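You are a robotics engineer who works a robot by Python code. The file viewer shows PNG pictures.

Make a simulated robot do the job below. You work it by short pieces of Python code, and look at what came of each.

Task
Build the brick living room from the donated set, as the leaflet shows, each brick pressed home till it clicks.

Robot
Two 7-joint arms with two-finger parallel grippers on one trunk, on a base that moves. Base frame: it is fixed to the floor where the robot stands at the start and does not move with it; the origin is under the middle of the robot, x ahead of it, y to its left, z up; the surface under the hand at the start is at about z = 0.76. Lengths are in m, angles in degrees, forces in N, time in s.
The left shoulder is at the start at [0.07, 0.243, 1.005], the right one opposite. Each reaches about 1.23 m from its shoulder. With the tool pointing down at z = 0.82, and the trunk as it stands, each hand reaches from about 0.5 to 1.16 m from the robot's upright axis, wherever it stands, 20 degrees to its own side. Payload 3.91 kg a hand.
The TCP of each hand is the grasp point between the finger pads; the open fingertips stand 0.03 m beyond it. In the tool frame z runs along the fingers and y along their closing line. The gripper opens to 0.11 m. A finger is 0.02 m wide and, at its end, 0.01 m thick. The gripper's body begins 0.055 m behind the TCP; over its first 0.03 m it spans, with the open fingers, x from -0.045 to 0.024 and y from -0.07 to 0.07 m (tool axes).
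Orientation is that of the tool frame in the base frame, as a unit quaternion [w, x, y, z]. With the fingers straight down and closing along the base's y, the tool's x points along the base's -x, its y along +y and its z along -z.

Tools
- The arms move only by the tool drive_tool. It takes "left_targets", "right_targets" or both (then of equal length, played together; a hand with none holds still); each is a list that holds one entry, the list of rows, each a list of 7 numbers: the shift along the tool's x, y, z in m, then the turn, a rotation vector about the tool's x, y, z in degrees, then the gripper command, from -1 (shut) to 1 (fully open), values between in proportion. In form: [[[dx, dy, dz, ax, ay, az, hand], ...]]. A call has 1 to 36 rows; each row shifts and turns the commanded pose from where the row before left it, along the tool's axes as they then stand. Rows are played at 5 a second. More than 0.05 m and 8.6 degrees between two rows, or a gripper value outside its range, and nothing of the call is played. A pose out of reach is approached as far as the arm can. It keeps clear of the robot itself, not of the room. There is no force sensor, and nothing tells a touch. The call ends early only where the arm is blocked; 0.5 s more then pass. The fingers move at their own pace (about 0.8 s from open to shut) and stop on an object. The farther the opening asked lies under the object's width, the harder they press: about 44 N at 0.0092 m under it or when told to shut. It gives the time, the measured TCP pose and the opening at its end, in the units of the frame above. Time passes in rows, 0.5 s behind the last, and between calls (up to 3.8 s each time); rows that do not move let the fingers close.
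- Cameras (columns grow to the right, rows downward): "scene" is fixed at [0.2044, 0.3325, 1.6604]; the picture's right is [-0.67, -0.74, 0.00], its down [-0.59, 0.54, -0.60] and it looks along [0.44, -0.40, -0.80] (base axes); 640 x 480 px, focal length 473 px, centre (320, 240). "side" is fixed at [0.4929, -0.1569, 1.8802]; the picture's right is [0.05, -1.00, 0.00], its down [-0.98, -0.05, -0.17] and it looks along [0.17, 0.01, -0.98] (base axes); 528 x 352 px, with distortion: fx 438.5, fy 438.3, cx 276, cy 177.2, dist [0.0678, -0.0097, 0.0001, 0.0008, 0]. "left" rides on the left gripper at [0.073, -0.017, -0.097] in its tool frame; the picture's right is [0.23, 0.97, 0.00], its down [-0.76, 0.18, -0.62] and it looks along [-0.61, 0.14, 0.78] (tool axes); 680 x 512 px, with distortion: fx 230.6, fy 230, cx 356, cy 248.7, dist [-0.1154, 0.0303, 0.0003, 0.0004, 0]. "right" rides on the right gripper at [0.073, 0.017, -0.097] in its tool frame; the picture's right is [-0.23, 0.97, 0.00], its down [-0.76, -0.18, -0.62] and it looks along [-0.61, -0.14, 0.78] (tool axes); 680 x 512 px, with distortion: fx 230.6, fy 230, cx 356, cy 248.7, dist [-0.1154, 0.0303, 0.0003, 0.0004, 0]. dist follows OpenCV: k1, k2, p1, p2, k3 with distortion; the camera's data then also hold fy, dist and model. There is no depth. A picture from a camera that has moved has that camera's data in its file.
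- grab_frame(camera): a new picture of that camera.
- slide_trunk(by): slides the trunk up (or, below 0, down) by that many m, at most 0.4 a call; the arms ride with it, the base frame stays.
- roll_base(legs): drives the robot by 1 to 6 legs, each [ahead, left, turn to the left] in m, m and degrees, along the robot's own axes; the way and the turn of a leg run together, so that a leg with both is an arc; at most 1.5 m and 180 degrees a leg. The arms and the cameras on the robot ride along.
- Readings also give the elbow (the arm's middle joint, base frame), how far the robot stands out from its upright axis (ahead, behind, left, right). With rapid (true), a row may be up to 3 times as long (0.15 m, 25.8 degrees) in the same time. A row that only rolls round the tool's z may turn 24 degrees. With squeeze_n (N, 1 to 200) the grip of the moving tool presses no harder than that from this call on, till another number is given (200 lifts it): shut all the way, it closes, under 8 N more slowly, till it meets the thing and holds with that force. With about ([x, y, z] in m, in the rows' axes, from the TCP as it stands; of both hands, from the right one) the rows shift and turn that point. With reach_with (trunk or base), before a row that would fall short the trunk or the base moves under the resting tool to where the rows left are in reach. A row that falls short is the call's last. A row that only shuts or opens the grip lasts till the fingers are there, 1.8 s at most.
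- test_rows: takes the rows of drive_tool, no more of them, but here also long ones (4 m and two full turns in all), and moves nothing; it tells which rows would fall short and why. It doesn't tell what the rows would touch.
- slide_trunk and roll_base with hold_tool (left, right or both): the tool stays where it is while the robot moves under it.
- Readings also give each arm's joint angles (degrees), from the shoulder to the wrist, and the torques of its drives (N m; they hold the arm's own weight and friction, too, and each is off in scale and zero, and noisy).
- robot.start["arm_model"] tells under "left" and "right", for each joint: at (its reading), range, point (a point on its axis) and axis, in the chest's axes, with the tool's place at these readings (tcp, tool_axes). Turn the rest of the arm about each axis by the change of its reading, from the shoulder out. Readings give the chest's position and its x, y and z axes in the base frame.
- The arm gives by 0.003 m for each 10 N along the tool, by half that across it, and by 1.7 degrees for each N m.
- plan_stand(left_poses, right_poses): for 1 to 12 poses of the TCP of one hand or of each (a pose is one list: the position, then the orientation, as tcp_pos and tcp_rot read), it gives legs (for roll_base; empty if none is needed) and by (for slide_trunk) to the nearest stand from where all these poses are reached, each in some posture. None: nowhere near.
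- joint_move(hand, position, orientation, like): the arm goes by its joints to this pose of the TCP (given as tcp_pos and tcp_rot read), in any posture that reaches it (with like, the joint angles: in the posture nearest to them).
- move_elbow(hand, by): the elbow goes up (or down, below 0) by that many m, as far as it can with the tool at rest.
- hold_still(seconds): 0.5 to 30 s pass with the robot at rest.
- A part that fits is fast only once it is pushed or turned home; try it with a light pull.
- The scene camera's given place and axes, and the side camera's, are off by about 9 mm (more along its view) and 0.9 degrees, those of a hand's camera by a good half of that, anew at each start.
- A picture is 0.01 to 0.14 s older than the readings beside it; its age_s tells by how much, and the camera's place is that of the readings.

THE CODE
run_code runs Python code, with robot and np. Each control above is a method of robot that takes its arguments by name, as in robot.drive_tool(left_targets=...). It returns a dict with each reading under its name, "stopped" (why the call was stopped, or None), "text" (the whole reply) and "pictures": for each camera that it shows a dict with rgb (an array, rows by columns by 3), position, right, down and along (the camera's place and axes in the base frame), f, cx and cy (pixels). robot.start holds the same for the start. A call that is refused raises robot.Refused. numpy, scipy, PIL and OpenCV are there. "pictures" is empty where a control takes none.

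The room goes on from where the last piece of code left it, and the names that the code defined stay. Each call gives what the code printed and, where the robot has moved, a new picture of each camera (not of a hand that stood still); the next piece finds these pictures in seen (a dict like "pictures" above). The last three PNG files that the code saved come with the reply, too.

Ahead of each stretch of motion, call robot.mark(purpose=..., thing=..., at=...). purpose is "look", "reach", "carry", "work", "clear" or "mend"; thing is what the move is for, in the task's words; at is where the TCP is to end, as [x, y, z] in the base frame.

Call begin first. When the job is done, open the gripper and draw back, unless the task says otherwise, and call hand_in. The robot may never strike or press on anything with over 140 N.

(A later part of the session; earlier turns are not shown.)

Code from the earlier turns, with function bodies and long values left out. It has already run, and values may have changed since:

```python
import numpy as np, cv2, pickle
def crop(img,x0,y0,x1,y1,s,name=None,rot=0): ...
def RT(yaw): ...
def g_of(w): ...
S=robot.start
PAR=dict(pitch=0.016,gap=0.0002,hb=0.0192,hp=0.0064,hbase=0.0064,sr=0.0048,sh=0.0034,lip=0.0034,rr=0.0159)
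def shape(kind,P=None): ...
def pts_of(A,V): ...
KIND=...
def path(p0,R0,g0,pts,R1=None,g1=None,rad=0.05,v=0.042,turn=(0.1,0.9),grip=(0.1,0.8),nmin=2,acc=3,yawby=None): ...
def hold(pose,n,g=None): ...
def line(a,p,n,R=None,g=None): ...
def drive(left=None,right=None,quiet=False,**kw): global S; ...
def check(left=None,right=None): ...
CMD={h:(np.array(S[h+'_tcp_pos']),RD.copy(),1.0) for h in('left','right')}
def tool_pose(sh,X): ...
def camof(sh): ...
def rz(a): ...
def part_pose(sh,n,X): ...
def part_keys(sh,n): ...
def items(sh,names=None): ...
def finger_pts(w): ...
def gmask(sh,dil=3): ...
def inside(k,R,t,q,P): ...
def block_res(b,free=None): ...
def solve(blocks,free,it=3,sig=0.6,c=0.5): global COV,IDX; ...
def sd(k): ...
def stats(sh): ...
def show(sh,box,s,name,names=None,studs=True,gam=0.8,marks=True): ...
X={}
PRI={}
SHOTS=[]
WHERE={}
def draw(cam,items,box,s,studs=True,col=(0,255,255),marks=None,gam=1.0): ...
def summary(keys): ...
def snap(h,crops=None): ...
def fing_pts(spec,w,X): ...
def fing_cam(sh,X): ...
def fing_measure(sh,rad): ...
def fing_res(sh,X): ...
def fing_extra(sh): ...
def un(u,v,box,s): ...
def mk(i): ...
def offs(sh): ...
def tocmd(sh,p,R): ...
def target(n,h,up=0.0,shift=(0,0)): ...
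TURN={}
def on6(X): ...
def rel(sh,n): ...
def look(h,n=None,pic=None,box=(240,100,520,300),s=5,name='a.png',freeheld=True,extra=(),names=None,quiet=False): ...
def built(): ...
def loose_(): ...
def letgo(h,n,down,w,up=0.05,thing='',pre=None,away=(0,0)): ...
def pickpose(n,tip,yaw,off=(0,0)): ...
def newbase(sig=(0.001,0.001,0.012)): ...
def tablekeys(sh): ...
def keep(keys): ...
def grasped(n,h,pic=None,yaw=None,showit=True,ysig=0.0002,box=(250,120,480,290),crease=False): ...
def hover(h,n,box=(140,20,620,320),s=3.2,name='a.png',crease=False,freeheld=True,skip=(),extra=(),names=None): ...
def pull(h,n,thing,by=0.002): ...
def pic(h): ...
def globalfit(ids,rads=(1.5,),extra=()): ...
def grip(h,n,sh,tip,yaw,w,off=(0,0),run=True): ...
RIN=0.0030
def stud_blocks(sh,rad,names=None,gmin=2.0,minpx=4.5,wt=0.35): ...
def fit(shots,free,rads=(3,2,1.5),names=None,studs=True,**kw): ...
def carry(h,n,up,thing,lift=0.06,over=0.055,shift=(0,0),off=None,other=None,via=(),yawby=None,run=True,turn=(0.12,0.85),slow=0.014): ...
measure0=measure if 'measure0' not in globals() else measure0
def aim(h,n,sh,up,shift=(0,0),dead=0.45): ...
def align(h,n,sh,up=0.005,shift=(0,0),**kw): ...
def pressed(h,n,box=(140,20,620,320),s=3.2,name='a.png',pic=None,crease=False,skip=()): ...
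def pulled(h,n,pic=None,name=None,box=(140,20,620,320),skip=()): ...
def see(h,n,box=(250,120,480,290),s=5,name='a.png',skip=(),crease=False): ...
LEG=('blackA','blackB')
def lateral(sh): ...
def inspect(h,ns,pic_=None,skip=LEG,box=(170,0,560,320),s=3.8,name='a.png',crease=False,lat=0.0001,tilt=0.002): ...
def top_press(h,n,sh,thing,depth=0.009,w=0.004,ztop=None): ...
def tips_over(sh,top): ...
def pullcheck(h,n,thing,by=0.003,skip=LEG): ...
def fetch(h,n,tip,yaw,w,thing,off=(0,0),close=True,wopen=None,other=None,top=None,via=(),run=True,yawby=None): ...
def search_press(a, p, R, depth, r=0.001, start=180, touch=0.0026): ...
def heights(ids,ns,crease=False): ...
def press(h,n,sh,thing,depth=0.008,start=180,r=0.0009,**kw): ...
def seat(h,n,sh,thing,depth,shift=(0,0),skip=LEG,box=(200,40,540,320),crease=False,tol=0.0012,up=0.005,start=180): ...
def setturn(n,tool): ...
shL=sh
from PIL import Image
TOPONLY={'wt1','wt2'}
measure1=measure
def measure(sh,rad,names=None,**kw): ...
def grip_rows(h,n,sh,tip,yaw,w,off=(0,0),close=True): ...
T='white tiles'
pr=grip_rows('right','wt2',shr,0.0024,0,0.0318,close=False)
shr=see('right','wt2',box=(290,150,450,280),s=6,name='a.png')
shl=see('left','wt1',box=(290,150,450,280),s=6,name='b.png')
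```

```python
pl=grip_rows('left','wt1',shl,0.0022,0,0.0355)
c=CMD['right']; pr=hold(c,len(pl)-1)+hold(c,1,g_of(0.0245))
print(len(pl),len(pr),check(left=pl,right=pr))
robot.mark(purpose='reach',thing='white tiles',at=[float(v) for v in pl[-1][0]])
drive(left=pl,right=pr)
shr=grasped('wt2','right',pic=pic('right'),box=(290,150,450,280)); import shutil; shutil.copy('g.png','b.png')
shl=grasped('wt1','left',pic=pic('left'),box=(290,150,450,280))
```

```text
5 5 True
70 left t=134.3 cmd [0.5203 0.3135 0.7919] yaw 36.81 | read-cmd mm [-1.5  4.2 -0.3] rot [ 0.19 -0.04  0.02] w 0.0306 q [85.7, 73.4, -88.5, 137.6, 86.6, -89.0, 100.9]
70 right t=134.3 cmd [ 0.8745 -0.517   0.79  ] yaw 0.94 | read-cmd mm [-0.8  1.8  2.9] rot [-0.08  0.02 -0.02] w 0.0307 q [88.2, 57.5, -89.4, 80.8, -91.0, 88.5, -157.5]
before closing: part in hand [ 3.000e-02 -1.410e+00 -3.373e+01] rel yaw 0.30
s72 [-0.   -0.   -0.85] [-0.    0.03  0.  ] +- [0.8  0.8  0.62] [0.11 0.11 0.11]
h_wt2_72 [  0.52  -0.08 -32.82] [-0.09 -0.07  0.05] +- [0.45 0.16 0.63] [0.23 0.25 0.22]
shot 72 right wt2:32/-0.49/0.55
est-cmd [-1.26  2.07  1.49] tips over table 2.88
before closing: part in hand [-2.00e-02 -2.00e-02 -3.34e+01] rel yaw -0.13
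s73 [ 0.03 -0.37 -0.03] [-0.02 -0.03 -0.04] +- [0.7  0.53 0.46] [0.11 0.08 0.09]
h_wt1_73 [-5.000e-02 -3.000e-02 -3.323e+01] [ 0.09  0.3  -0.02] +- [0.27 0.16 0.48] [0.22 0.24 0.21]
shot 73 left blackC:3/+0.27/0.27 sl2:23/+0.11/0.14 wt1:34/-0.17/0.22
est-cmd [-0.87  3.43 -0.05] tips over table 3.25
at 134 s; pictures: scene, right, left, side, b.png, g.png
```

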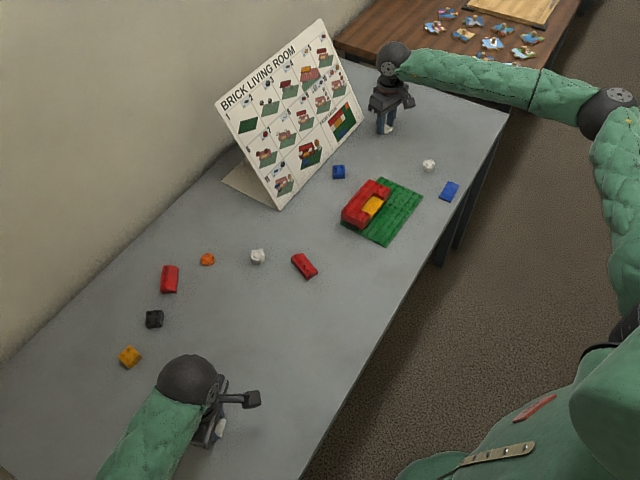

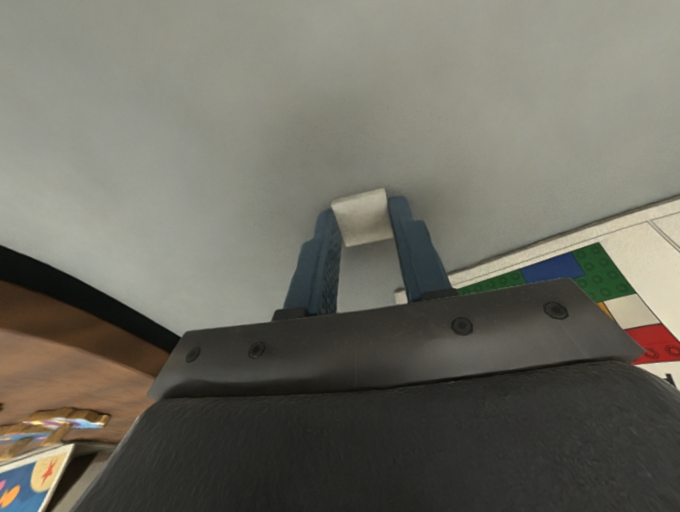

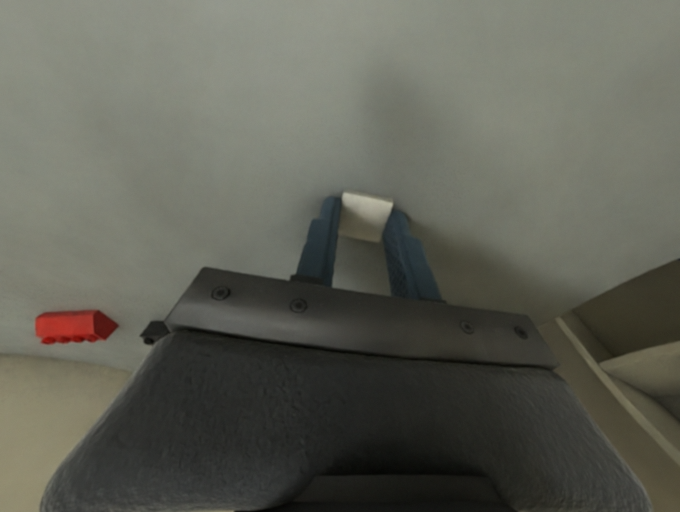

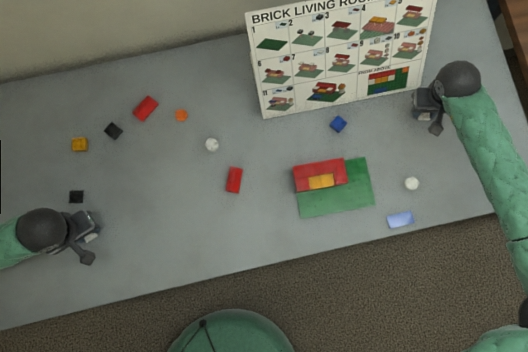

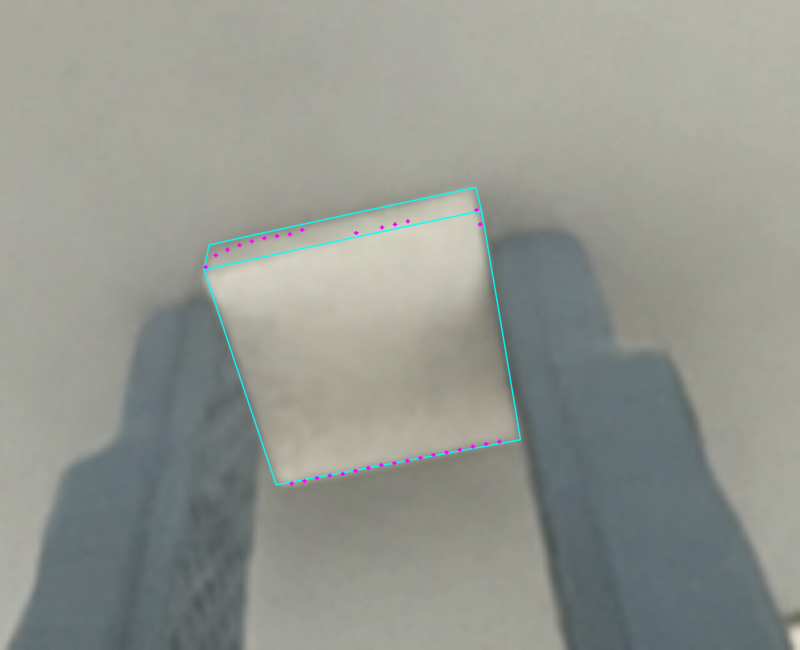

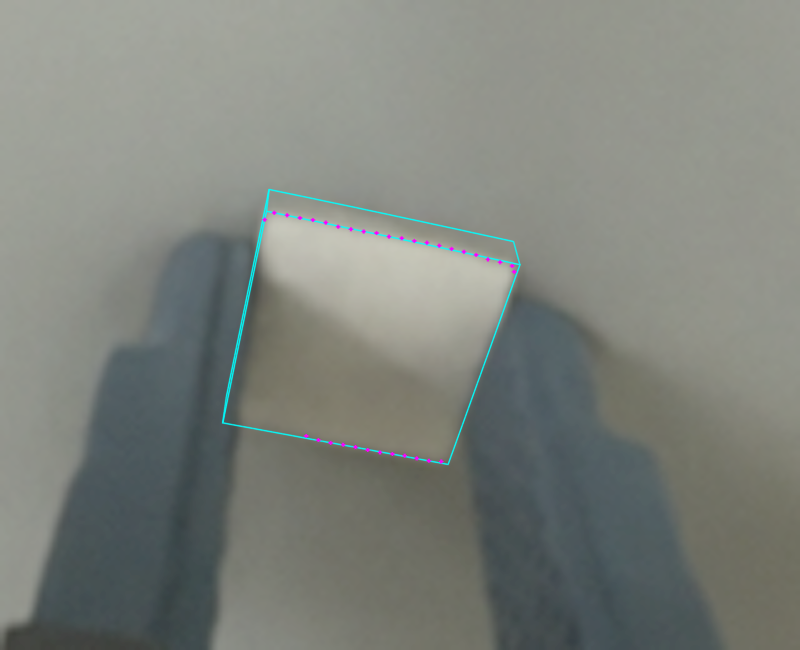

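```python
setturn('wt2',0); setturn('wt1',0); print(TURN, WHERE['wt1'], WHERE['wt2'])
c=CMD['left']; pt,Rt=target('wt1','left',0.009)
wait=np.array([0.615,-0.01,0.872])
pl=path(*c,[[c[0][0],c[0][1],0.872],wait],Rt,rad=0.04,turn=(0.15,0.9))
T='white tile (right armrest)'
ps=carry('right','wt2',0.009,T,lift=0.07,over=0.04,other={'left':pl})
seen['right']=pic('right'); sh=hover('right','wt2',box=(200,60,540,320),s=4,skip=LEG)
```

```text
{'yt2': -90, 'yt1': -90, 'r22b': np.float64(-90.0), 'wt2': np.float64(0.0), 'wt1': np.float64(0.0)} ('held', 'left', 'h_wt1_73', np.float64(-0.0)) ('held', 'right', 'h_wt2_72', np.float64(0.0))
rows 16 to [ 0.6923 -0.3014  0.8501] yaw 13.2
71 left t=138.4 cmd [ 0.615 -0.01   0.872] yaw 13.27 | read-cmd mm [-0.4  2.4 -1.1] rot [-0.08  0.18 -0.3 ] w 0.0306 q [91.8, 31.2, -85.4, 119.1, 93.4, -93.8, 101.2]
71 right t=138.4 cmd [ 0.6923 -0.3014  0.8501] yaw 13.20 | read-cmd mm [-0.8  1.7  0.7] rot [0.14 0.05 0.24] w 0.0307 q [91.3, 59.8, -87.3, 115.9, -88.0, 93.0, -137.2]
s74 [ 0.23 -0.26  0.27] [-0.09  0.05 -0.04] +- [0.26 0.29 0.07] [0.03 0.05 0.05]
base10 [ 668.74 -288.28] 13.39 +- [0.24 0.26] 0.05
h_wt2_72 [  0.74  -0.13 -32.68] [-0.14 -0.08  0.12] +- [0.25 0.18 0.33] [0.28 0.45 0.22]
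shot 74 right base:169/+0.01/0.11 redplate:65/-0.14/0.14 yt1:45/+0.11/0.14 yt2:12/+0.20/0.20 r24a:15/+0.08/0.13 r24b:20/+0.05/0.09 r22a:8/+0.28/0.36 r22b:15/+0.02/0.15 sl1:21/+0.05/0.10 orange:13/-0.00/0.12 btile:38/+0.02/0.09 blue:18/+0.08/0.14 wt2:19/+0.03/0.16 base:652/+0.03/0.27 r24a:26/+0.10/0.65 r24b:45/+0.12/0.18 r22b:62/+0.06/0.17
est-cmd [-1.38  1.34  1.24] [0.   0.13 0.13]
wt2 from its seat (back,left,up) mm [ 3.49 -0.64  8.88] turn [-0.02  0.12  0.06]
at 138 s; pictures: scene, right, left, side, a.png
```

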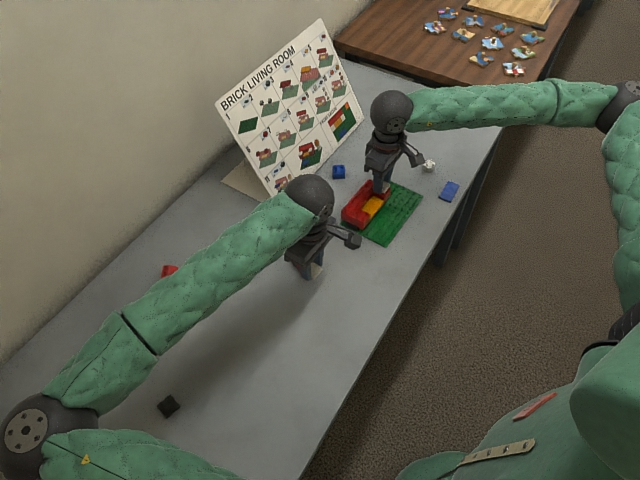

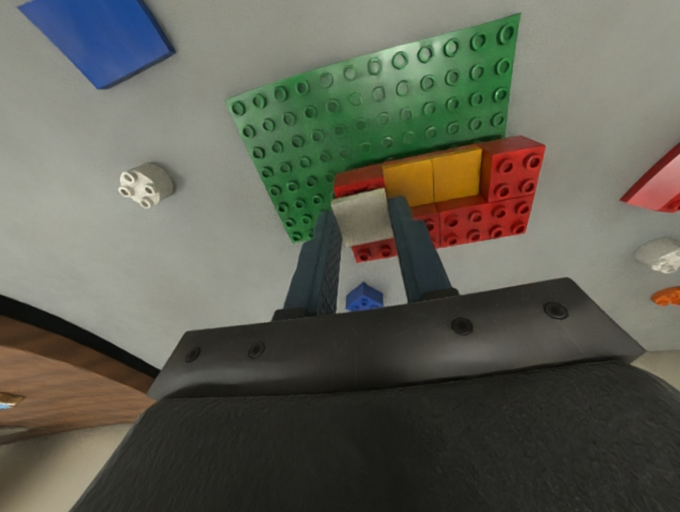

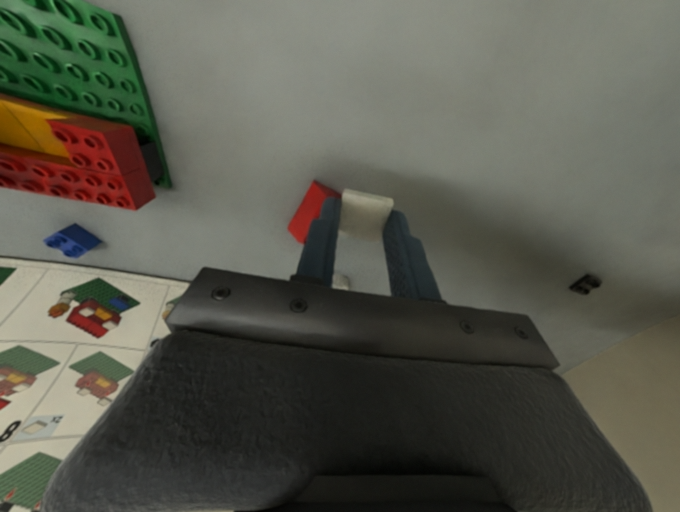

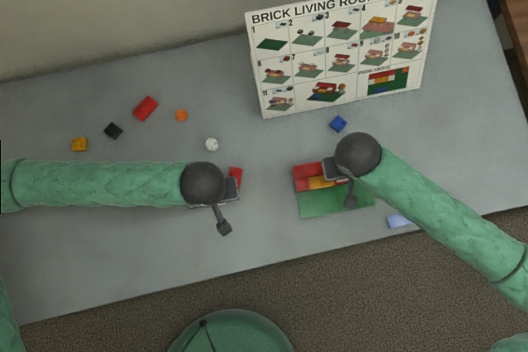

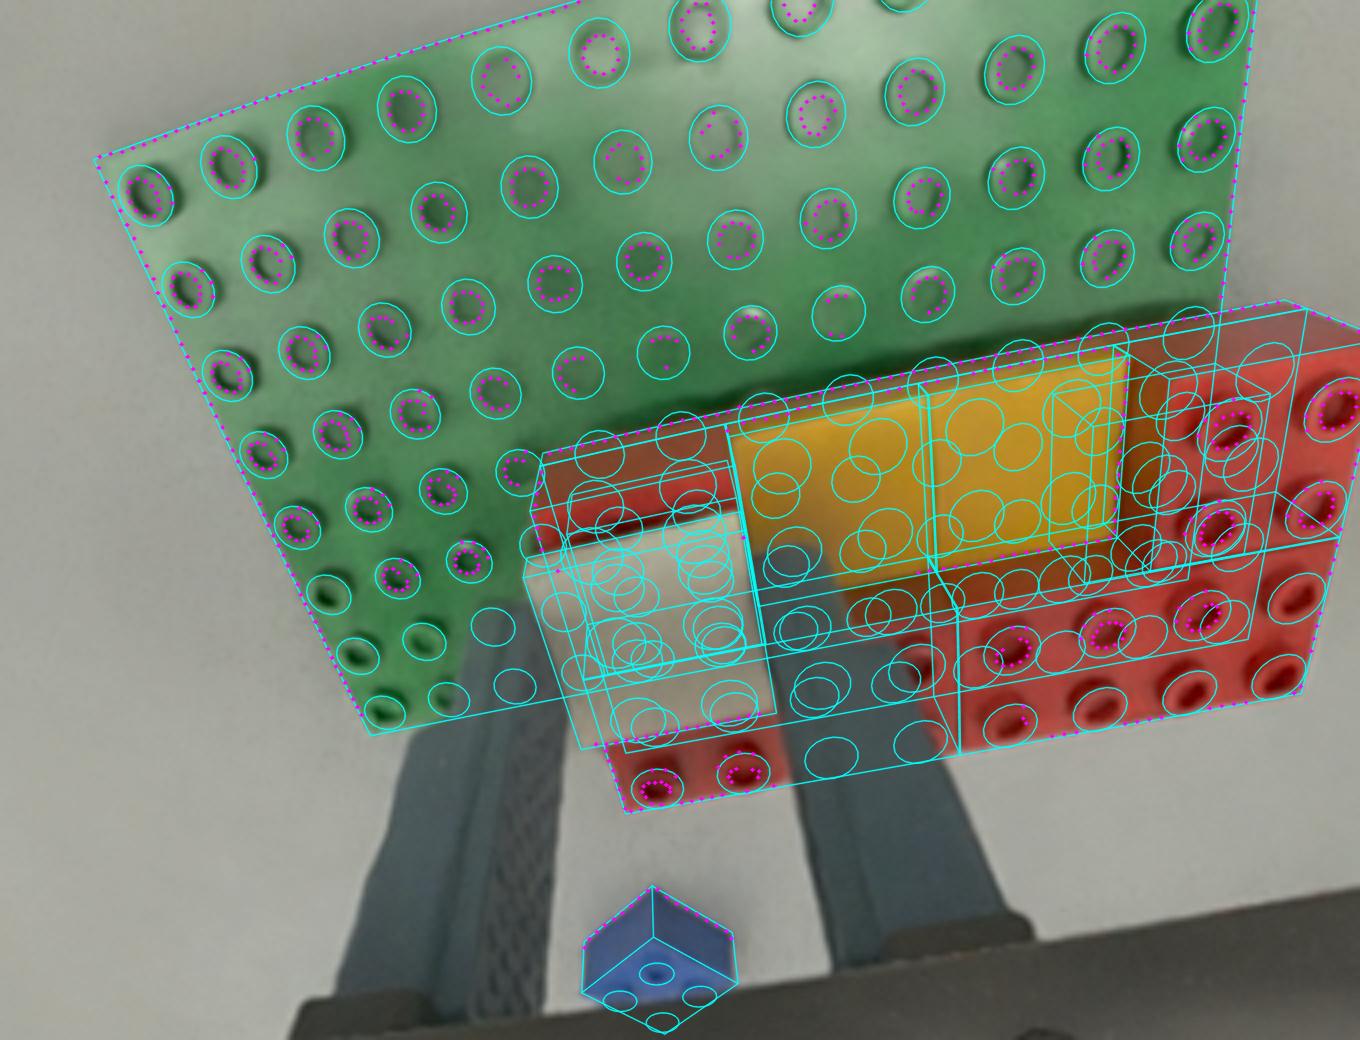

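```python
TOPONLY.discard('wt2')
k=WHERE['wt2'][2]; PRI[k]=(X[k].copy(),np.array([0.001,0.0002,0.0008,0.005,0.008,0.004]))
sh=hover('right','wt2',skip=LEG,name=None)
show(sh,(310,160,420,270),9,'a.png',names=['wt2','r22a'],studs=False,gam=0.8)
```

```text
s75 [ 0.23 -0.23  0.25] [-0.09  0.05 -0.05] +- [0.23 0.25 0.06] [0.03 0.05 0.05]
base10 [ 668.73 -288.26] 13.39 +- [0.21 0.22] 0.05
h_wt2_72 [  0.27  -0.21 -32.06] [-0.23 -0.26  0.26] +- [0.25 0.14 0.43] [0.27 0.42 0.2 ]
shot 75 right base:169/+0.01/0.12 redplate:65/-0.19/0.19 yt1:46/+0.15/0.19 yt2:11/+0.07/0.08 wt2:42/-0.05/0.12 r24a:15/+0.05/0.06 r24b:20/-0.00/0.06 r22a:8/+0.30/0.30 r22b:15/+0.00/0.16 sl1:21/-0.01/0.08 orange:12/+0.01/0.13 btile:39/+0.05/0.11 blue:18/+0.05/0.09 base:655/+0.02/0.28 r24a:27/+0.03/0.71 r24b:43/+0.10/0.21 r22b:59/+0.06/0.16
est-cmd [-1.38  1.37  1.21] [-0.    0.13  0.13]
wt2 from its seat (back,left,up) mm [ 3.04 -0.7   9.48] turn [-0.11 -0.06  0.2 ]
at 138 s; pictures: a.png
```

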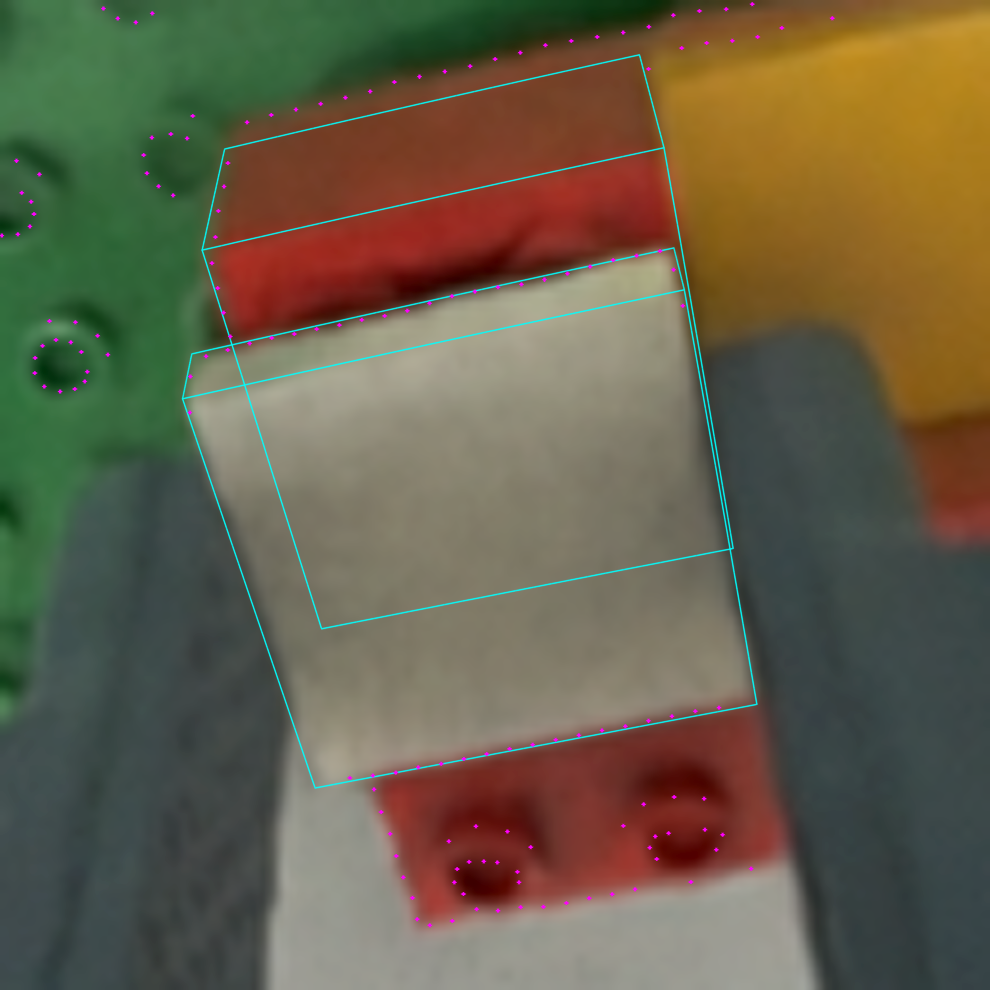

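```python
PRI[k]=(X[k].copy(),np.array([0.0003,0.0002,0.0004,0.005,0.008,0.004]))
ok,sh=seat('right','wt2',sh,T,0.008,up=0.0053,box=(280,130,450,290))
print(ok)
show(sh,(300,150,430,280),8,'a.png',names=['wt2','r22a'],studs=False,gam=0.8,marks=False)
```

```text
72 right t=139.3 cmd [ 0.6892 -0.3014  0.8459] yaw 13.20 | read-cmd mm [-0.1  1.6  1.3] rot [0.13 0.16 0.24] w 0.0307 q [90.9, 60.0, -87.4, 116.3, -88.3, 92.7, -137.0]
s76 [-0.52 -0.14 -0.46] [-0.05  0.05 -0.05] +- [0.23 0.25 0.06] [0.03 0.05 0.05]
base10 [ 668.8  -288.24] 13.38 +- [0.21 0.22] 0.05
h_wt2_72 [  0.26  -0.22 -32.03] [-0.34 -0.32  0.4 ] +- [0.16 0.15 0.28] [0.27 0.4  0.21]
shot 76 right base:172/+0.04/0.11 redplate:67/-0.15/0.22 yt1:47/+0.02/0.12 yt2:19/+0.02/0.17 wt2:41/+0.03/0.14 r24a:17/+0.09/0.10 r24b:19/+0.04/0.08 r22a:5/+0.52/0.52 r22b:16/+0.05/0.11 sl1:21/+0.03/0.11 orange:12/-0.06/0.09 btile:44/+0.11/0.17 blue:15/-0.03/0.05 base:661/+0.05/0.29 r24a:32/+0.13/0.31 r24b:47/+0.12/0.23 r22b:57/+0.06/0.20
est-cmd [-0.82  1.51  0.82] [0.   0.19 0.15]
wt2 from its seat (back,left,up) mm [0.46 0.01 4.94] turn [-0.2  -0.06  0.36]
73 right t=141.8 cmd [ 0.6887 -0.3015  0.833 ] yaw 13.20 | read-cmd mm [-2.6  1.1  9.7] rot [-0.07 -0.09 -0.11] w 0.0307 q [90.4, 60.2, -87.3, 116.5, -88.9, 92.4, -136.9]
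[26.25, -2.38, 10.39, 0.31, 0.53, 0.3, -0.72]
h_wt2_72 [  0.32  -0.21 -32.02] [-0.28 -0.28  0.32] +- [0.16 0.15 0.28] [0.27 0.39 0.2 ]
shot 77 right base:175/+0.02/0.14 redplate:69/-0.14/0.16 yt1:47/+0.13/0.17 yt2:20/+0.08/0.15 wt2:41/+0.01/0.07 r24a:19/+0.04/0.11 r24b:19/-0.01/0.08 r22a:4/+0.32/0.32 r22b:16/-0.02/0.15 base:663/+0.02/0.25 r24a:49/+0.27/0.51 r24b:41/+0.07/0.19 r22b:60/+0.17/0.31
est-cmd [-1.4   1.37  9.55] [-0.02 -0.13 -0.27]
wt2 from its seat (back,left,up) mm [-0.37 -0.05  0.74] turn [-0.24 -0.32 -0.13]
False
at 142 s; pictures: scene, right, side, a.png
```

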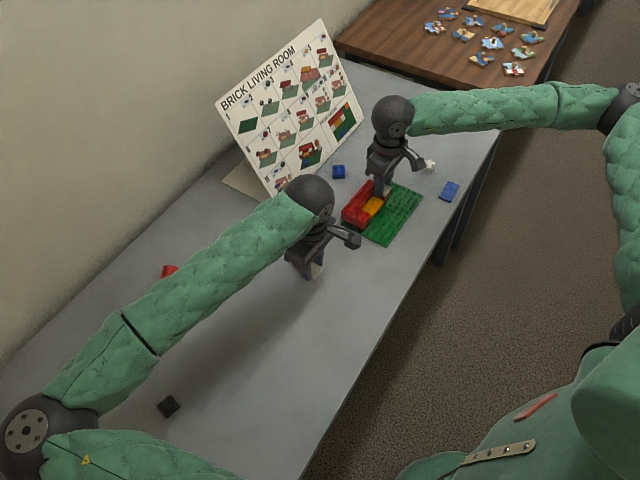

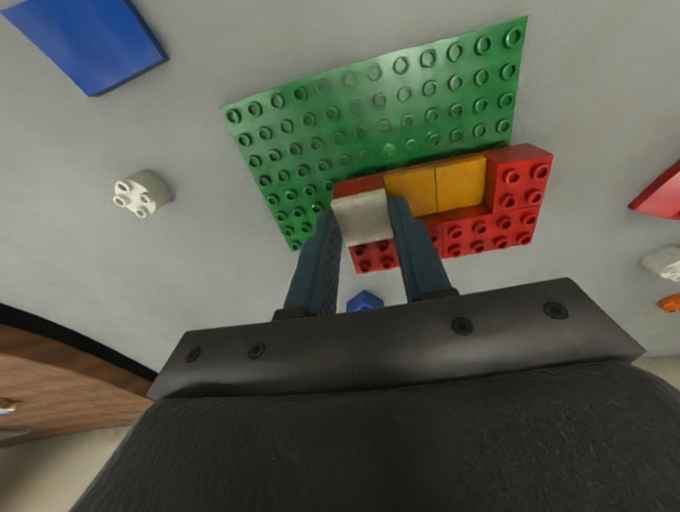

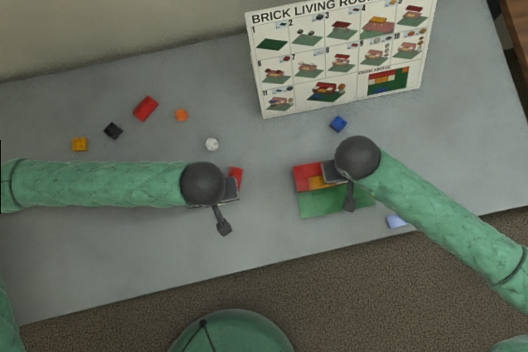

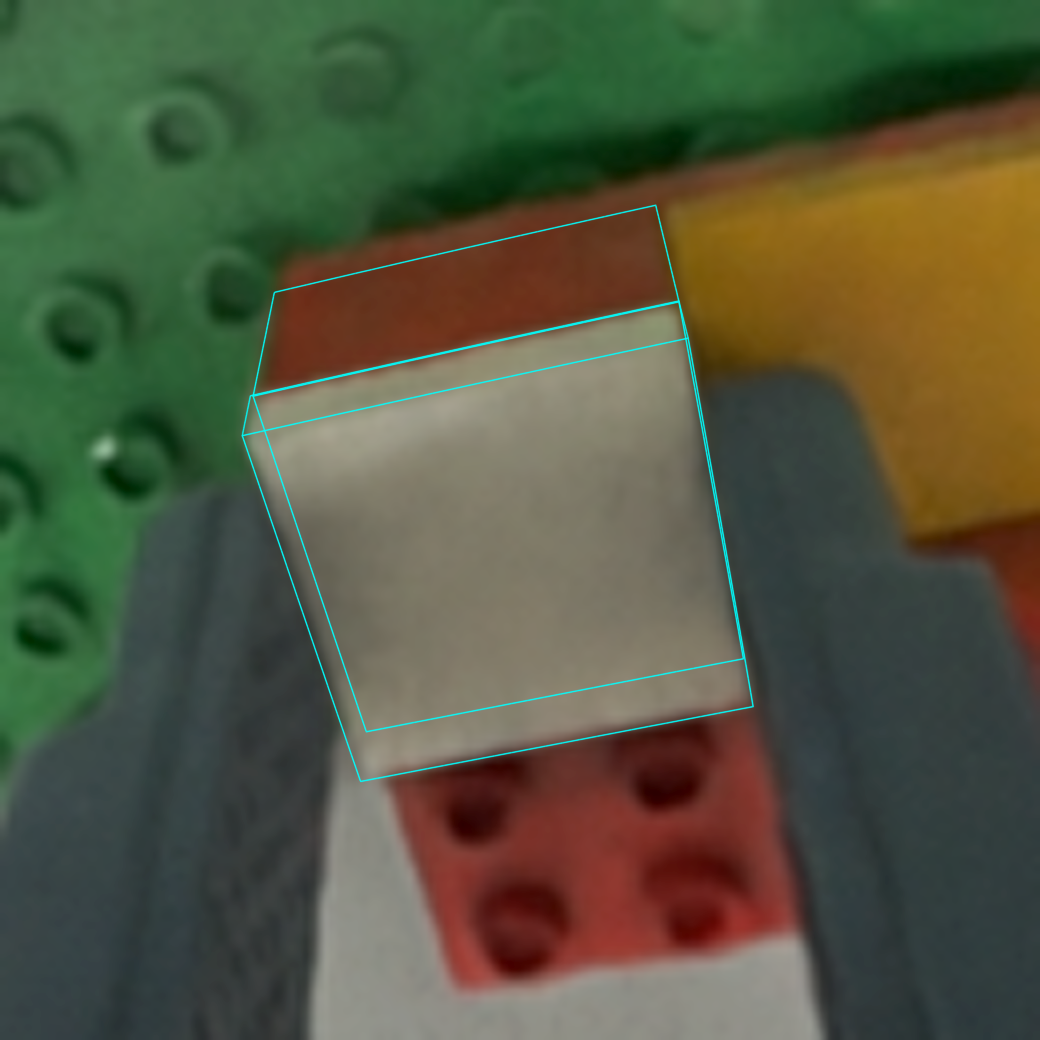

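```python
z0=tool_pose(sh,X)[1]
c=CMD['right']; robot.mark(purpose='work',thing=T+': press home',at=[float(v) for v in target('wt2','right')[0]])
drive(right=line(c,c[0]-[0,0,0.004],2)); print(S['right_joint torques'])
sh=pressed('right','wt2',pic=pic('right'),skip=LEG,name=None); print(np.round((tool_pose(sh,X)[1]-z0)*1e3,2))
show(sh,(300,150,430,280),8,'a.png',names=['wt2','r22a'],studs=False,gam=0.8,marks=False)
```

```text
74 right t=142.5 cmd [ 0.6887 -0.3015  0.829 ] yaw 13.20 | read-cmd mm [-2.6  1.1 13.6] rot [0.03 0.03 0.24] w 0.0307 q [90.2, 60.1, -87.3, 116.3, -88.9, 92.3, -137.2]
[18.16, -0.21, 4.43, -1.54, -0.19, -0.25, -0.34]
h_wt2_72 [  0.28  -0.21 -31.94] [-0.22 -0.36  0.25] +- [0.16 0.14 0.27] [0.27 0.39 0.2 ]
shot 78 right base:175/+0.02/0.11 redplate:69/-0.22/0.22 yt1:48/+0.09/0.13 yt2:20/+0.10/0.14 wt2:43/-0.04/0.06 r24a:19/+0.15/0.15 r24b:17/-0.02/0.07 r22a:4/+0.27/0.27 r22b:16/+0.03/0.10 base:666/-0.00/0.25 r24a:47/+0.19/0.38 r24b:42/+0.11/0.20 r22b:60/+0.05/0.27
est-cmd [-1.33  1.31 13.43] [ 0.06 -0.09 -0.08]
wt2 from its seat (back,left,up) mm [-0.36 -0.08  0.71] turn [-0.1  -0.39 -0.01]
[ 0.07 -0.06 -0.12]
at 143 s; pictures: scene, side, a.png
```

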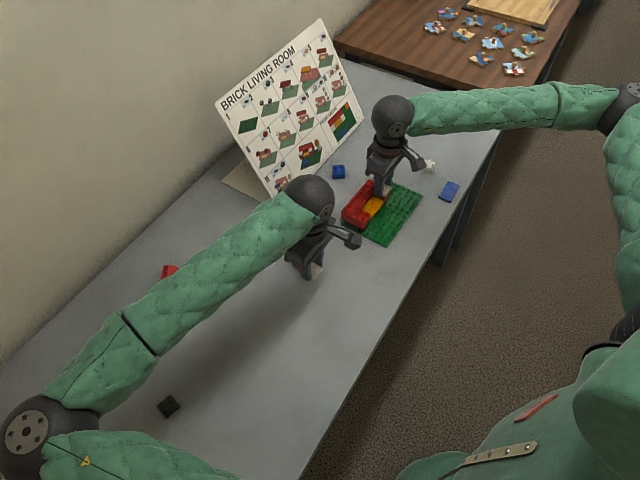

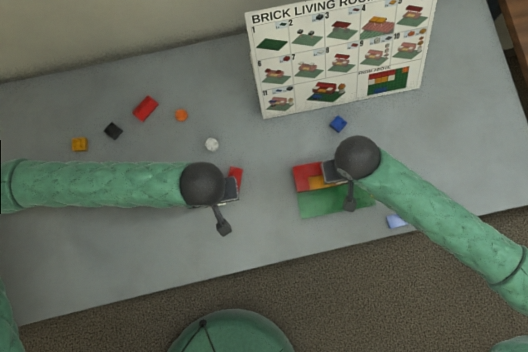

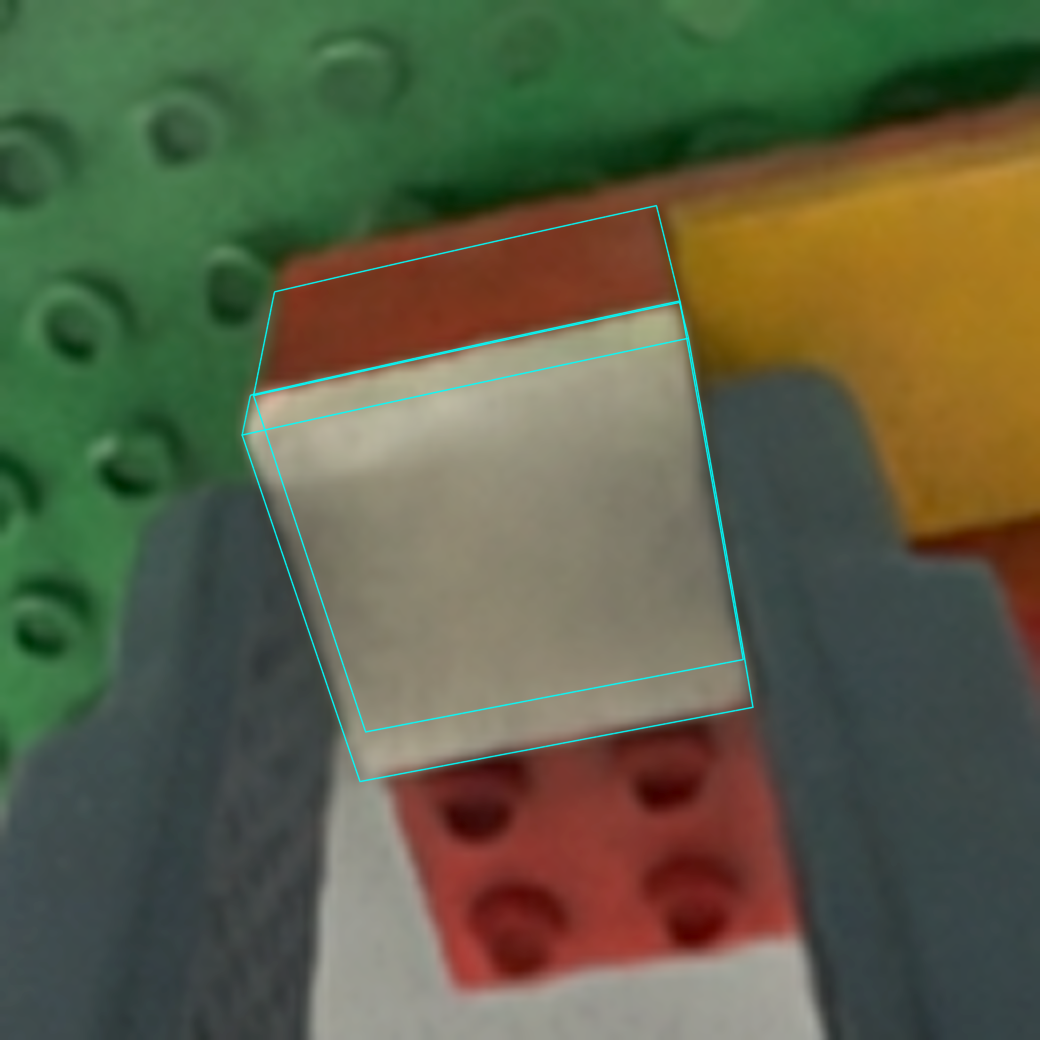

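```python
X[k][0]+=0.00035; X[k][2]-=0.0006; PRI[k]=(X[k].copy(),np.array([0.0002,0.0002,0.0003,0.005,0.008,0.004]))
ok,sh=pullcheck('right','wt2',T,by=0.0038)
```

```text
75 right t=143.4 cmd [ 0.6887 -0.3015  0.8448] yaw 13.20 | read-cmd mm [-3.7  1.   0.4] rot [-0.1   0.13  0.24] w 0.0307 q [90.5, 60.2, -86.9, 116.5, -88.5, 92.9, -137.0]
shot 79 right base:175/+0.03/0.11 redplate:69/-0.18/0.20 yt1:48/+0.13/0.17 yt2:20/+0.19/0.19 wt2:42/-0.07/0.08 r24a:19/+0.07/0.07 r24b:17/-0.05/0.08 r22a:4/+0.31/0.31 r22b:16/-0.01/0.17 base:659/-0.03/0.24 r24a:46/+0.12/0.41 r24b:39/+0.11/0.24 r22b:60/+0.10/0.24
wt2 from its seat (back,left,up) mm [-0.04 -0.04  0.26] turn [-0.12 -0.59  0.09]
hand rose over the table by 3.29 +- 0.10 mm, over the model by 0.06 mm
HOLDS
at 143 s; pictures: scene, right, side
```

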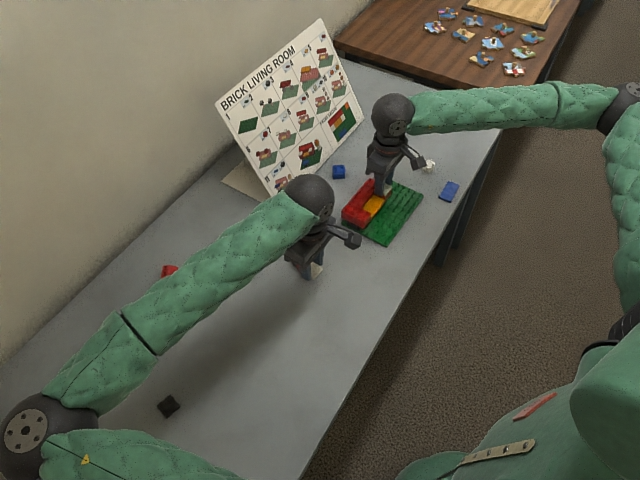

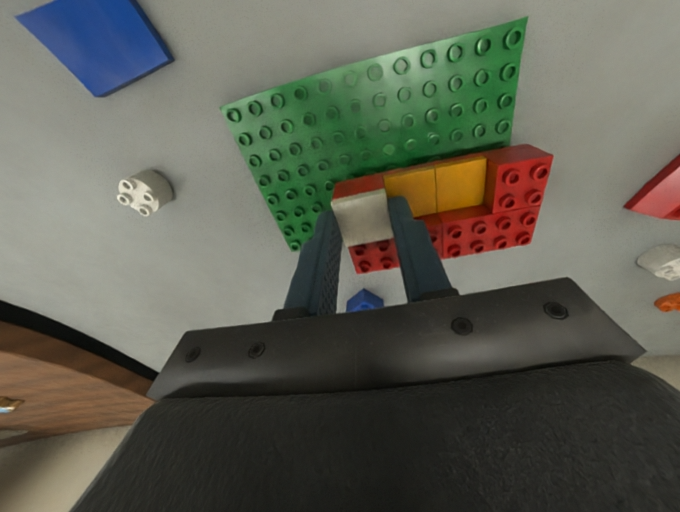

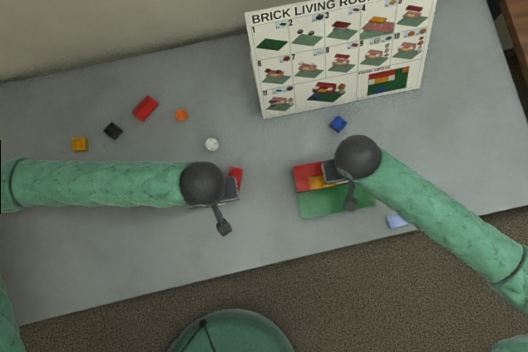

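```python
shR=sh
s=SHOTS[78]
X['wr2'][2]=np.radians(45)
cm=camof(s); 
im=crop(cm.rgb,100,160,190,230,12); Image.fromarray(im).save('a.png')
show(s,(100,160,190,230),12,'b.png',names=['wr2'],marks=False)
print(shape(KIND['wr2'])[2], PAR, len(shape(KIND['wr2'])[0]), np.hypot(*shape(KIND['wr2'])[0][0][:2]), RIN)
```

```text
[[-0.00799931 -0.00799931  0.01919961]
 [-0.00799931  0.00799931  0.01919961]
 [ 0.00799931 -0.00799931  0.01919961]
 [ 0.00799931  0.00799931  0.01919961]] {'pitch': np.float64(0.015998622224817967), 'gap': 0.0002, 'hb': np.float64(0.01919961297484664), 'hp': np.float64(0.006400506644953188), 'hbase': np.float64(0.006399970630755319), 'sr': 0.0048, 'sh': 0.0038, 'lip': np.float64(0.0066), 'rr': np.float64(0.015899999999999973)} 64 0.015899999999999973 0.0029
at 143 s; pictures: a.png, b.png
```

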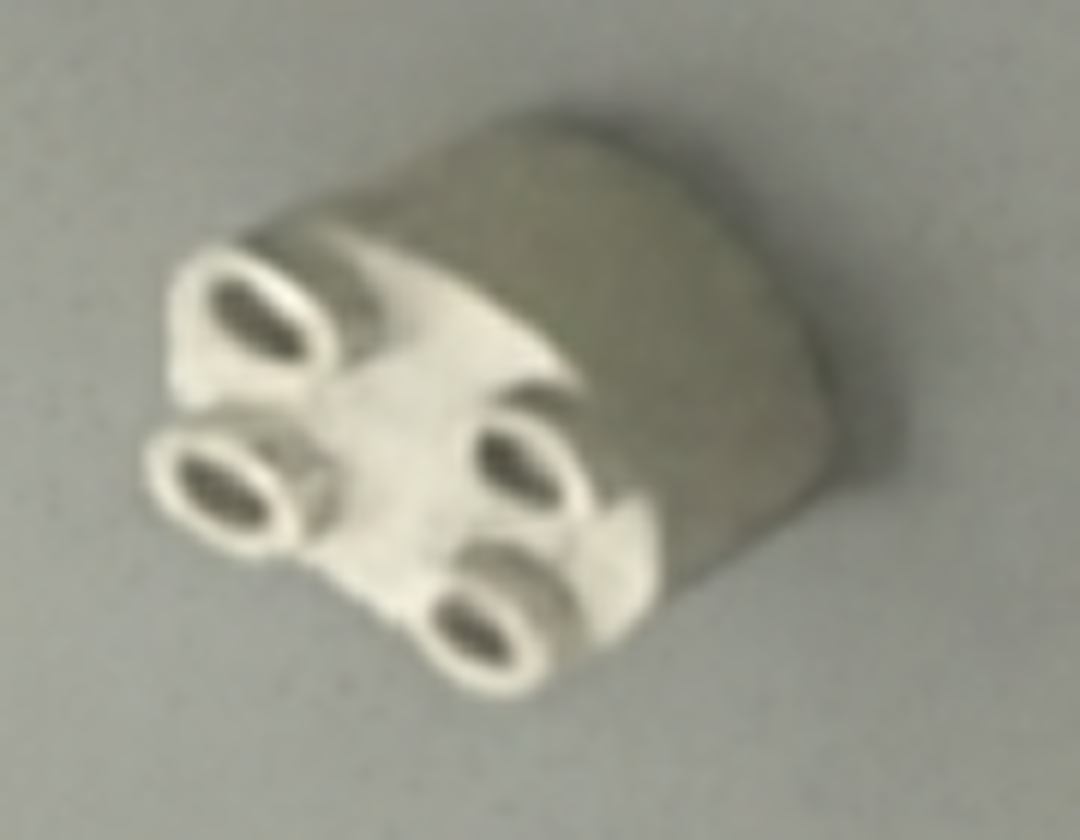

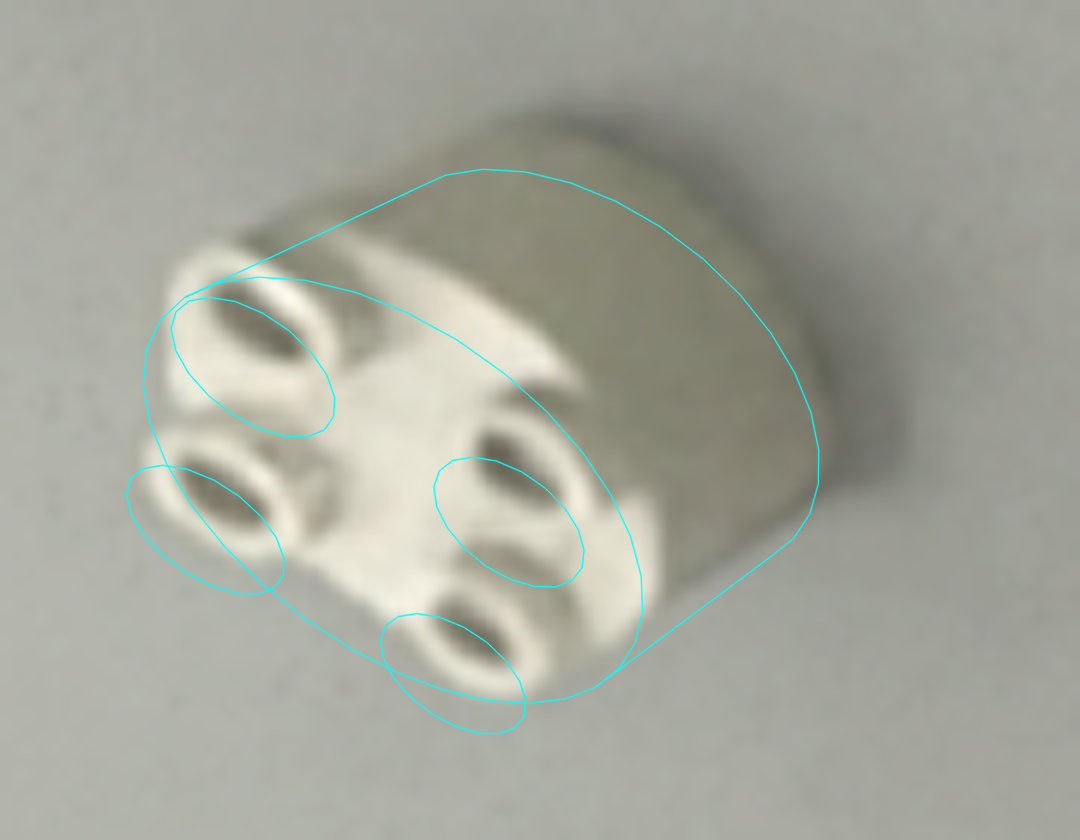

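```python
def seed(s,n,px,box,zoom):
    cm=camof(s); uv=(np.array(px,float)+0.5)/zoom-0.5+np.array(box[:2]); k=s['where'][n][1]; st=shape(KIND[n])[2]+[0,0,PAR['sh']]
    x0=X[k].copy()
    def r(x):
        P=st@rz(x[2]).T+[x[0],x[1],X['zt'][0]]; q=cm.proj(P); d=np.linalg.norm(q[None]-uv[:,None],axis=2); return (q[d.argmin(1)]-uv).ravel()
    best=None
    for a in np.radians([0,22,45,67]):
        x=x0.copy(); x[2]=a
        for _ in range(3):
            P=st@rz(x[2]).T+[x[0],x[1],X['zt'][0]]; 
            J=(np.array([cm.proj(P+e).mean(0) for e in([0.001,0,0],[0,0.001,0])])-cm.proj(P).mean(0)).T/0.001
            x[:2]+=np.linalg.solve(J,uv.mean(0)-cm.proj(P).mean(0))
        import scipy.optimize as so
        o=so.least_squares(r,x,x_scale=[0.001,0.001,0.05])
        if best is None or o.cost<best.cost: best=o
    X[k]=best.x; PRI[k]=(X[k].copy(),np.array([0.002,0.002,0.05])); print(n,np.round(X[k][:2]*1e3,2),np.degrees(X[k][2]),'rms',np.sqrt(2*best.cost/len(px)))
seed(s,'wr2',[(255,313),(530,468),(225,490),(478,630)],(100,160),12)
ss=[SHOTS[i] for i in(75,76,78)]
for s_ in ss: s_['skip']=set(s_['skip'])-{'wr2'}
fit(ss,['wr2'],rads=(1.5,1.5),names=['wr2']); summary(['wr2'])
for s_ in ss: stats(s_)
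show(s,(100,160,190,230),12,'b.png',names=['wr2'])
```

```text
wr2 [ 686.45 -482.08] 47.84438952496505 rms 0.4450960053779145
wr2 [ 687.26 -482.66] 48.03 +- [0.14 0.18] 2.83
shot 75 right wr2:28/+0.05/0.42
shot 76 right wr2:26/+0.22/0.39
shot 78 right wr2:20/-0.21/0.45
at 143 s; pictures: b.png
```

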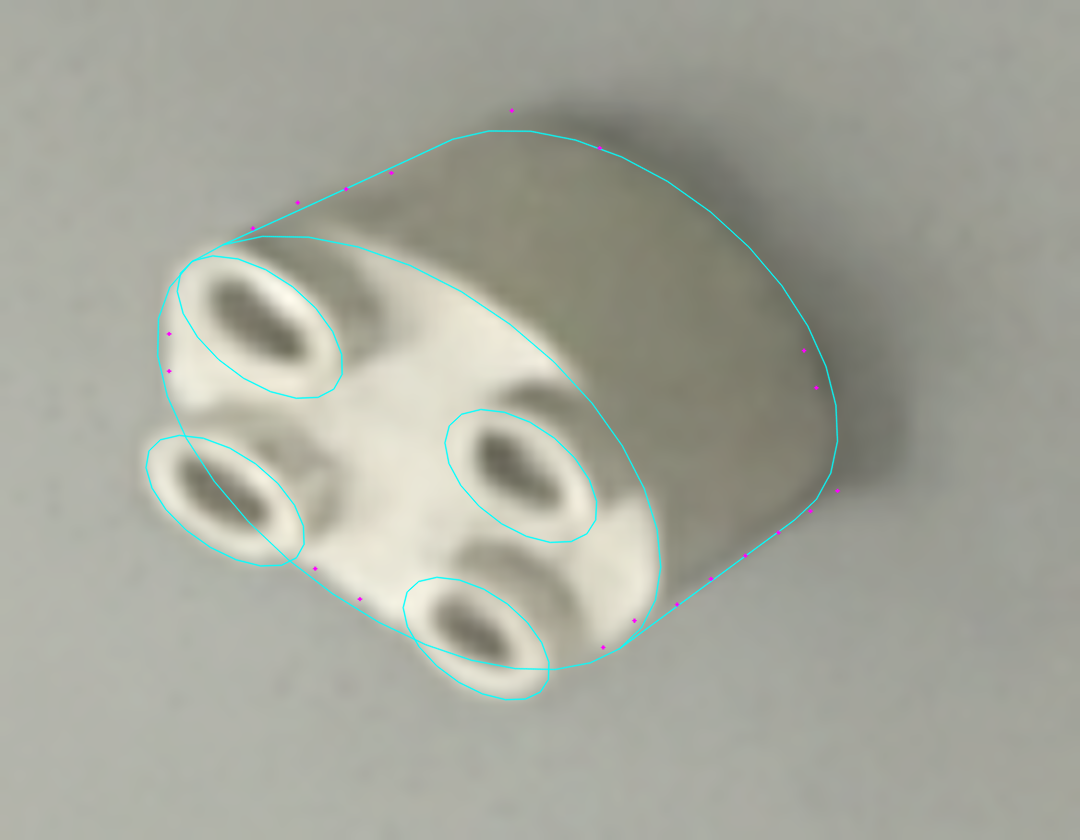

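```python
X['wr2']=np.array([0.6868,-0.4823,np.radians(48)]); PRI['wr2']=(X['wr2'].copy(),np.array([0.001,0.001,0.03]))
letgo('right','wt2',shR['lift'],0.042,thing=T,up=0.04); newbase()
c=CMD['right']
pr=path(*c,[[0.665,-0.575,0.885]],RT(-42),g_of(0.052),turn=(0.2,0.95))
T='white tile (left armrest)'
ps=carry('left','wt1',0.009,T,lift=0.0,over=0.022,other={'right':pr},run=False)
print(np.round([p[0] for p in ps],3)); print(np.round([p[0] for p in pr],3))
```

```text
76 right t=144.8 cmd [ 0.6887 -0.3015  0.8815] yaw 13.20 | read-cmd mm [-1.  -0.1  0.2] rot [0.02 0.15 0.24] w 0.0418 q [93.6, 60.0, -86.3, 116.0, -85.6, 95.1, -137.1]
rows 11 to [ 0.6665 -0.2091  0.8528] yaw 13.4
[[ 0.617 -0.016  0.874]
 [ 0.622 -0.036  0.875]
 [ 0.631 -0.07   0.875]
 [ 0.641 -0.111  0.875]
 [ 0.652 -0.151  0.875]
 [ 0.66  -0.185  0.874]
 [ 0.665 -0.205  0.872]
 [ 0.667 -0.209  0.867]
 [ 0.667 -0.209  0.861]
 [ 0.667 -0.209  0.856]
 [ 0.667 -0.209  0.853]]
[[ 0.688 -0.307  0.882]
 [ 0.687 -0.324  0.882]
 [ 0.684 -0.353  0.882]
 [ 0.681 -0.387  0.883]
 [ 0.678 -0.421  0.883]
 [ 0.675 -0.455  0.883]
 [ 0.672 -0.49   0.884]
 [ 0.669 -0.524  0.884]
 [ 0.667 -0.552  0.885]
 [ 0.665 -0.569  0.885]
 [ 0.665 -0.575  0.885]]
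at 145 s; pictures: scene, right, side
```

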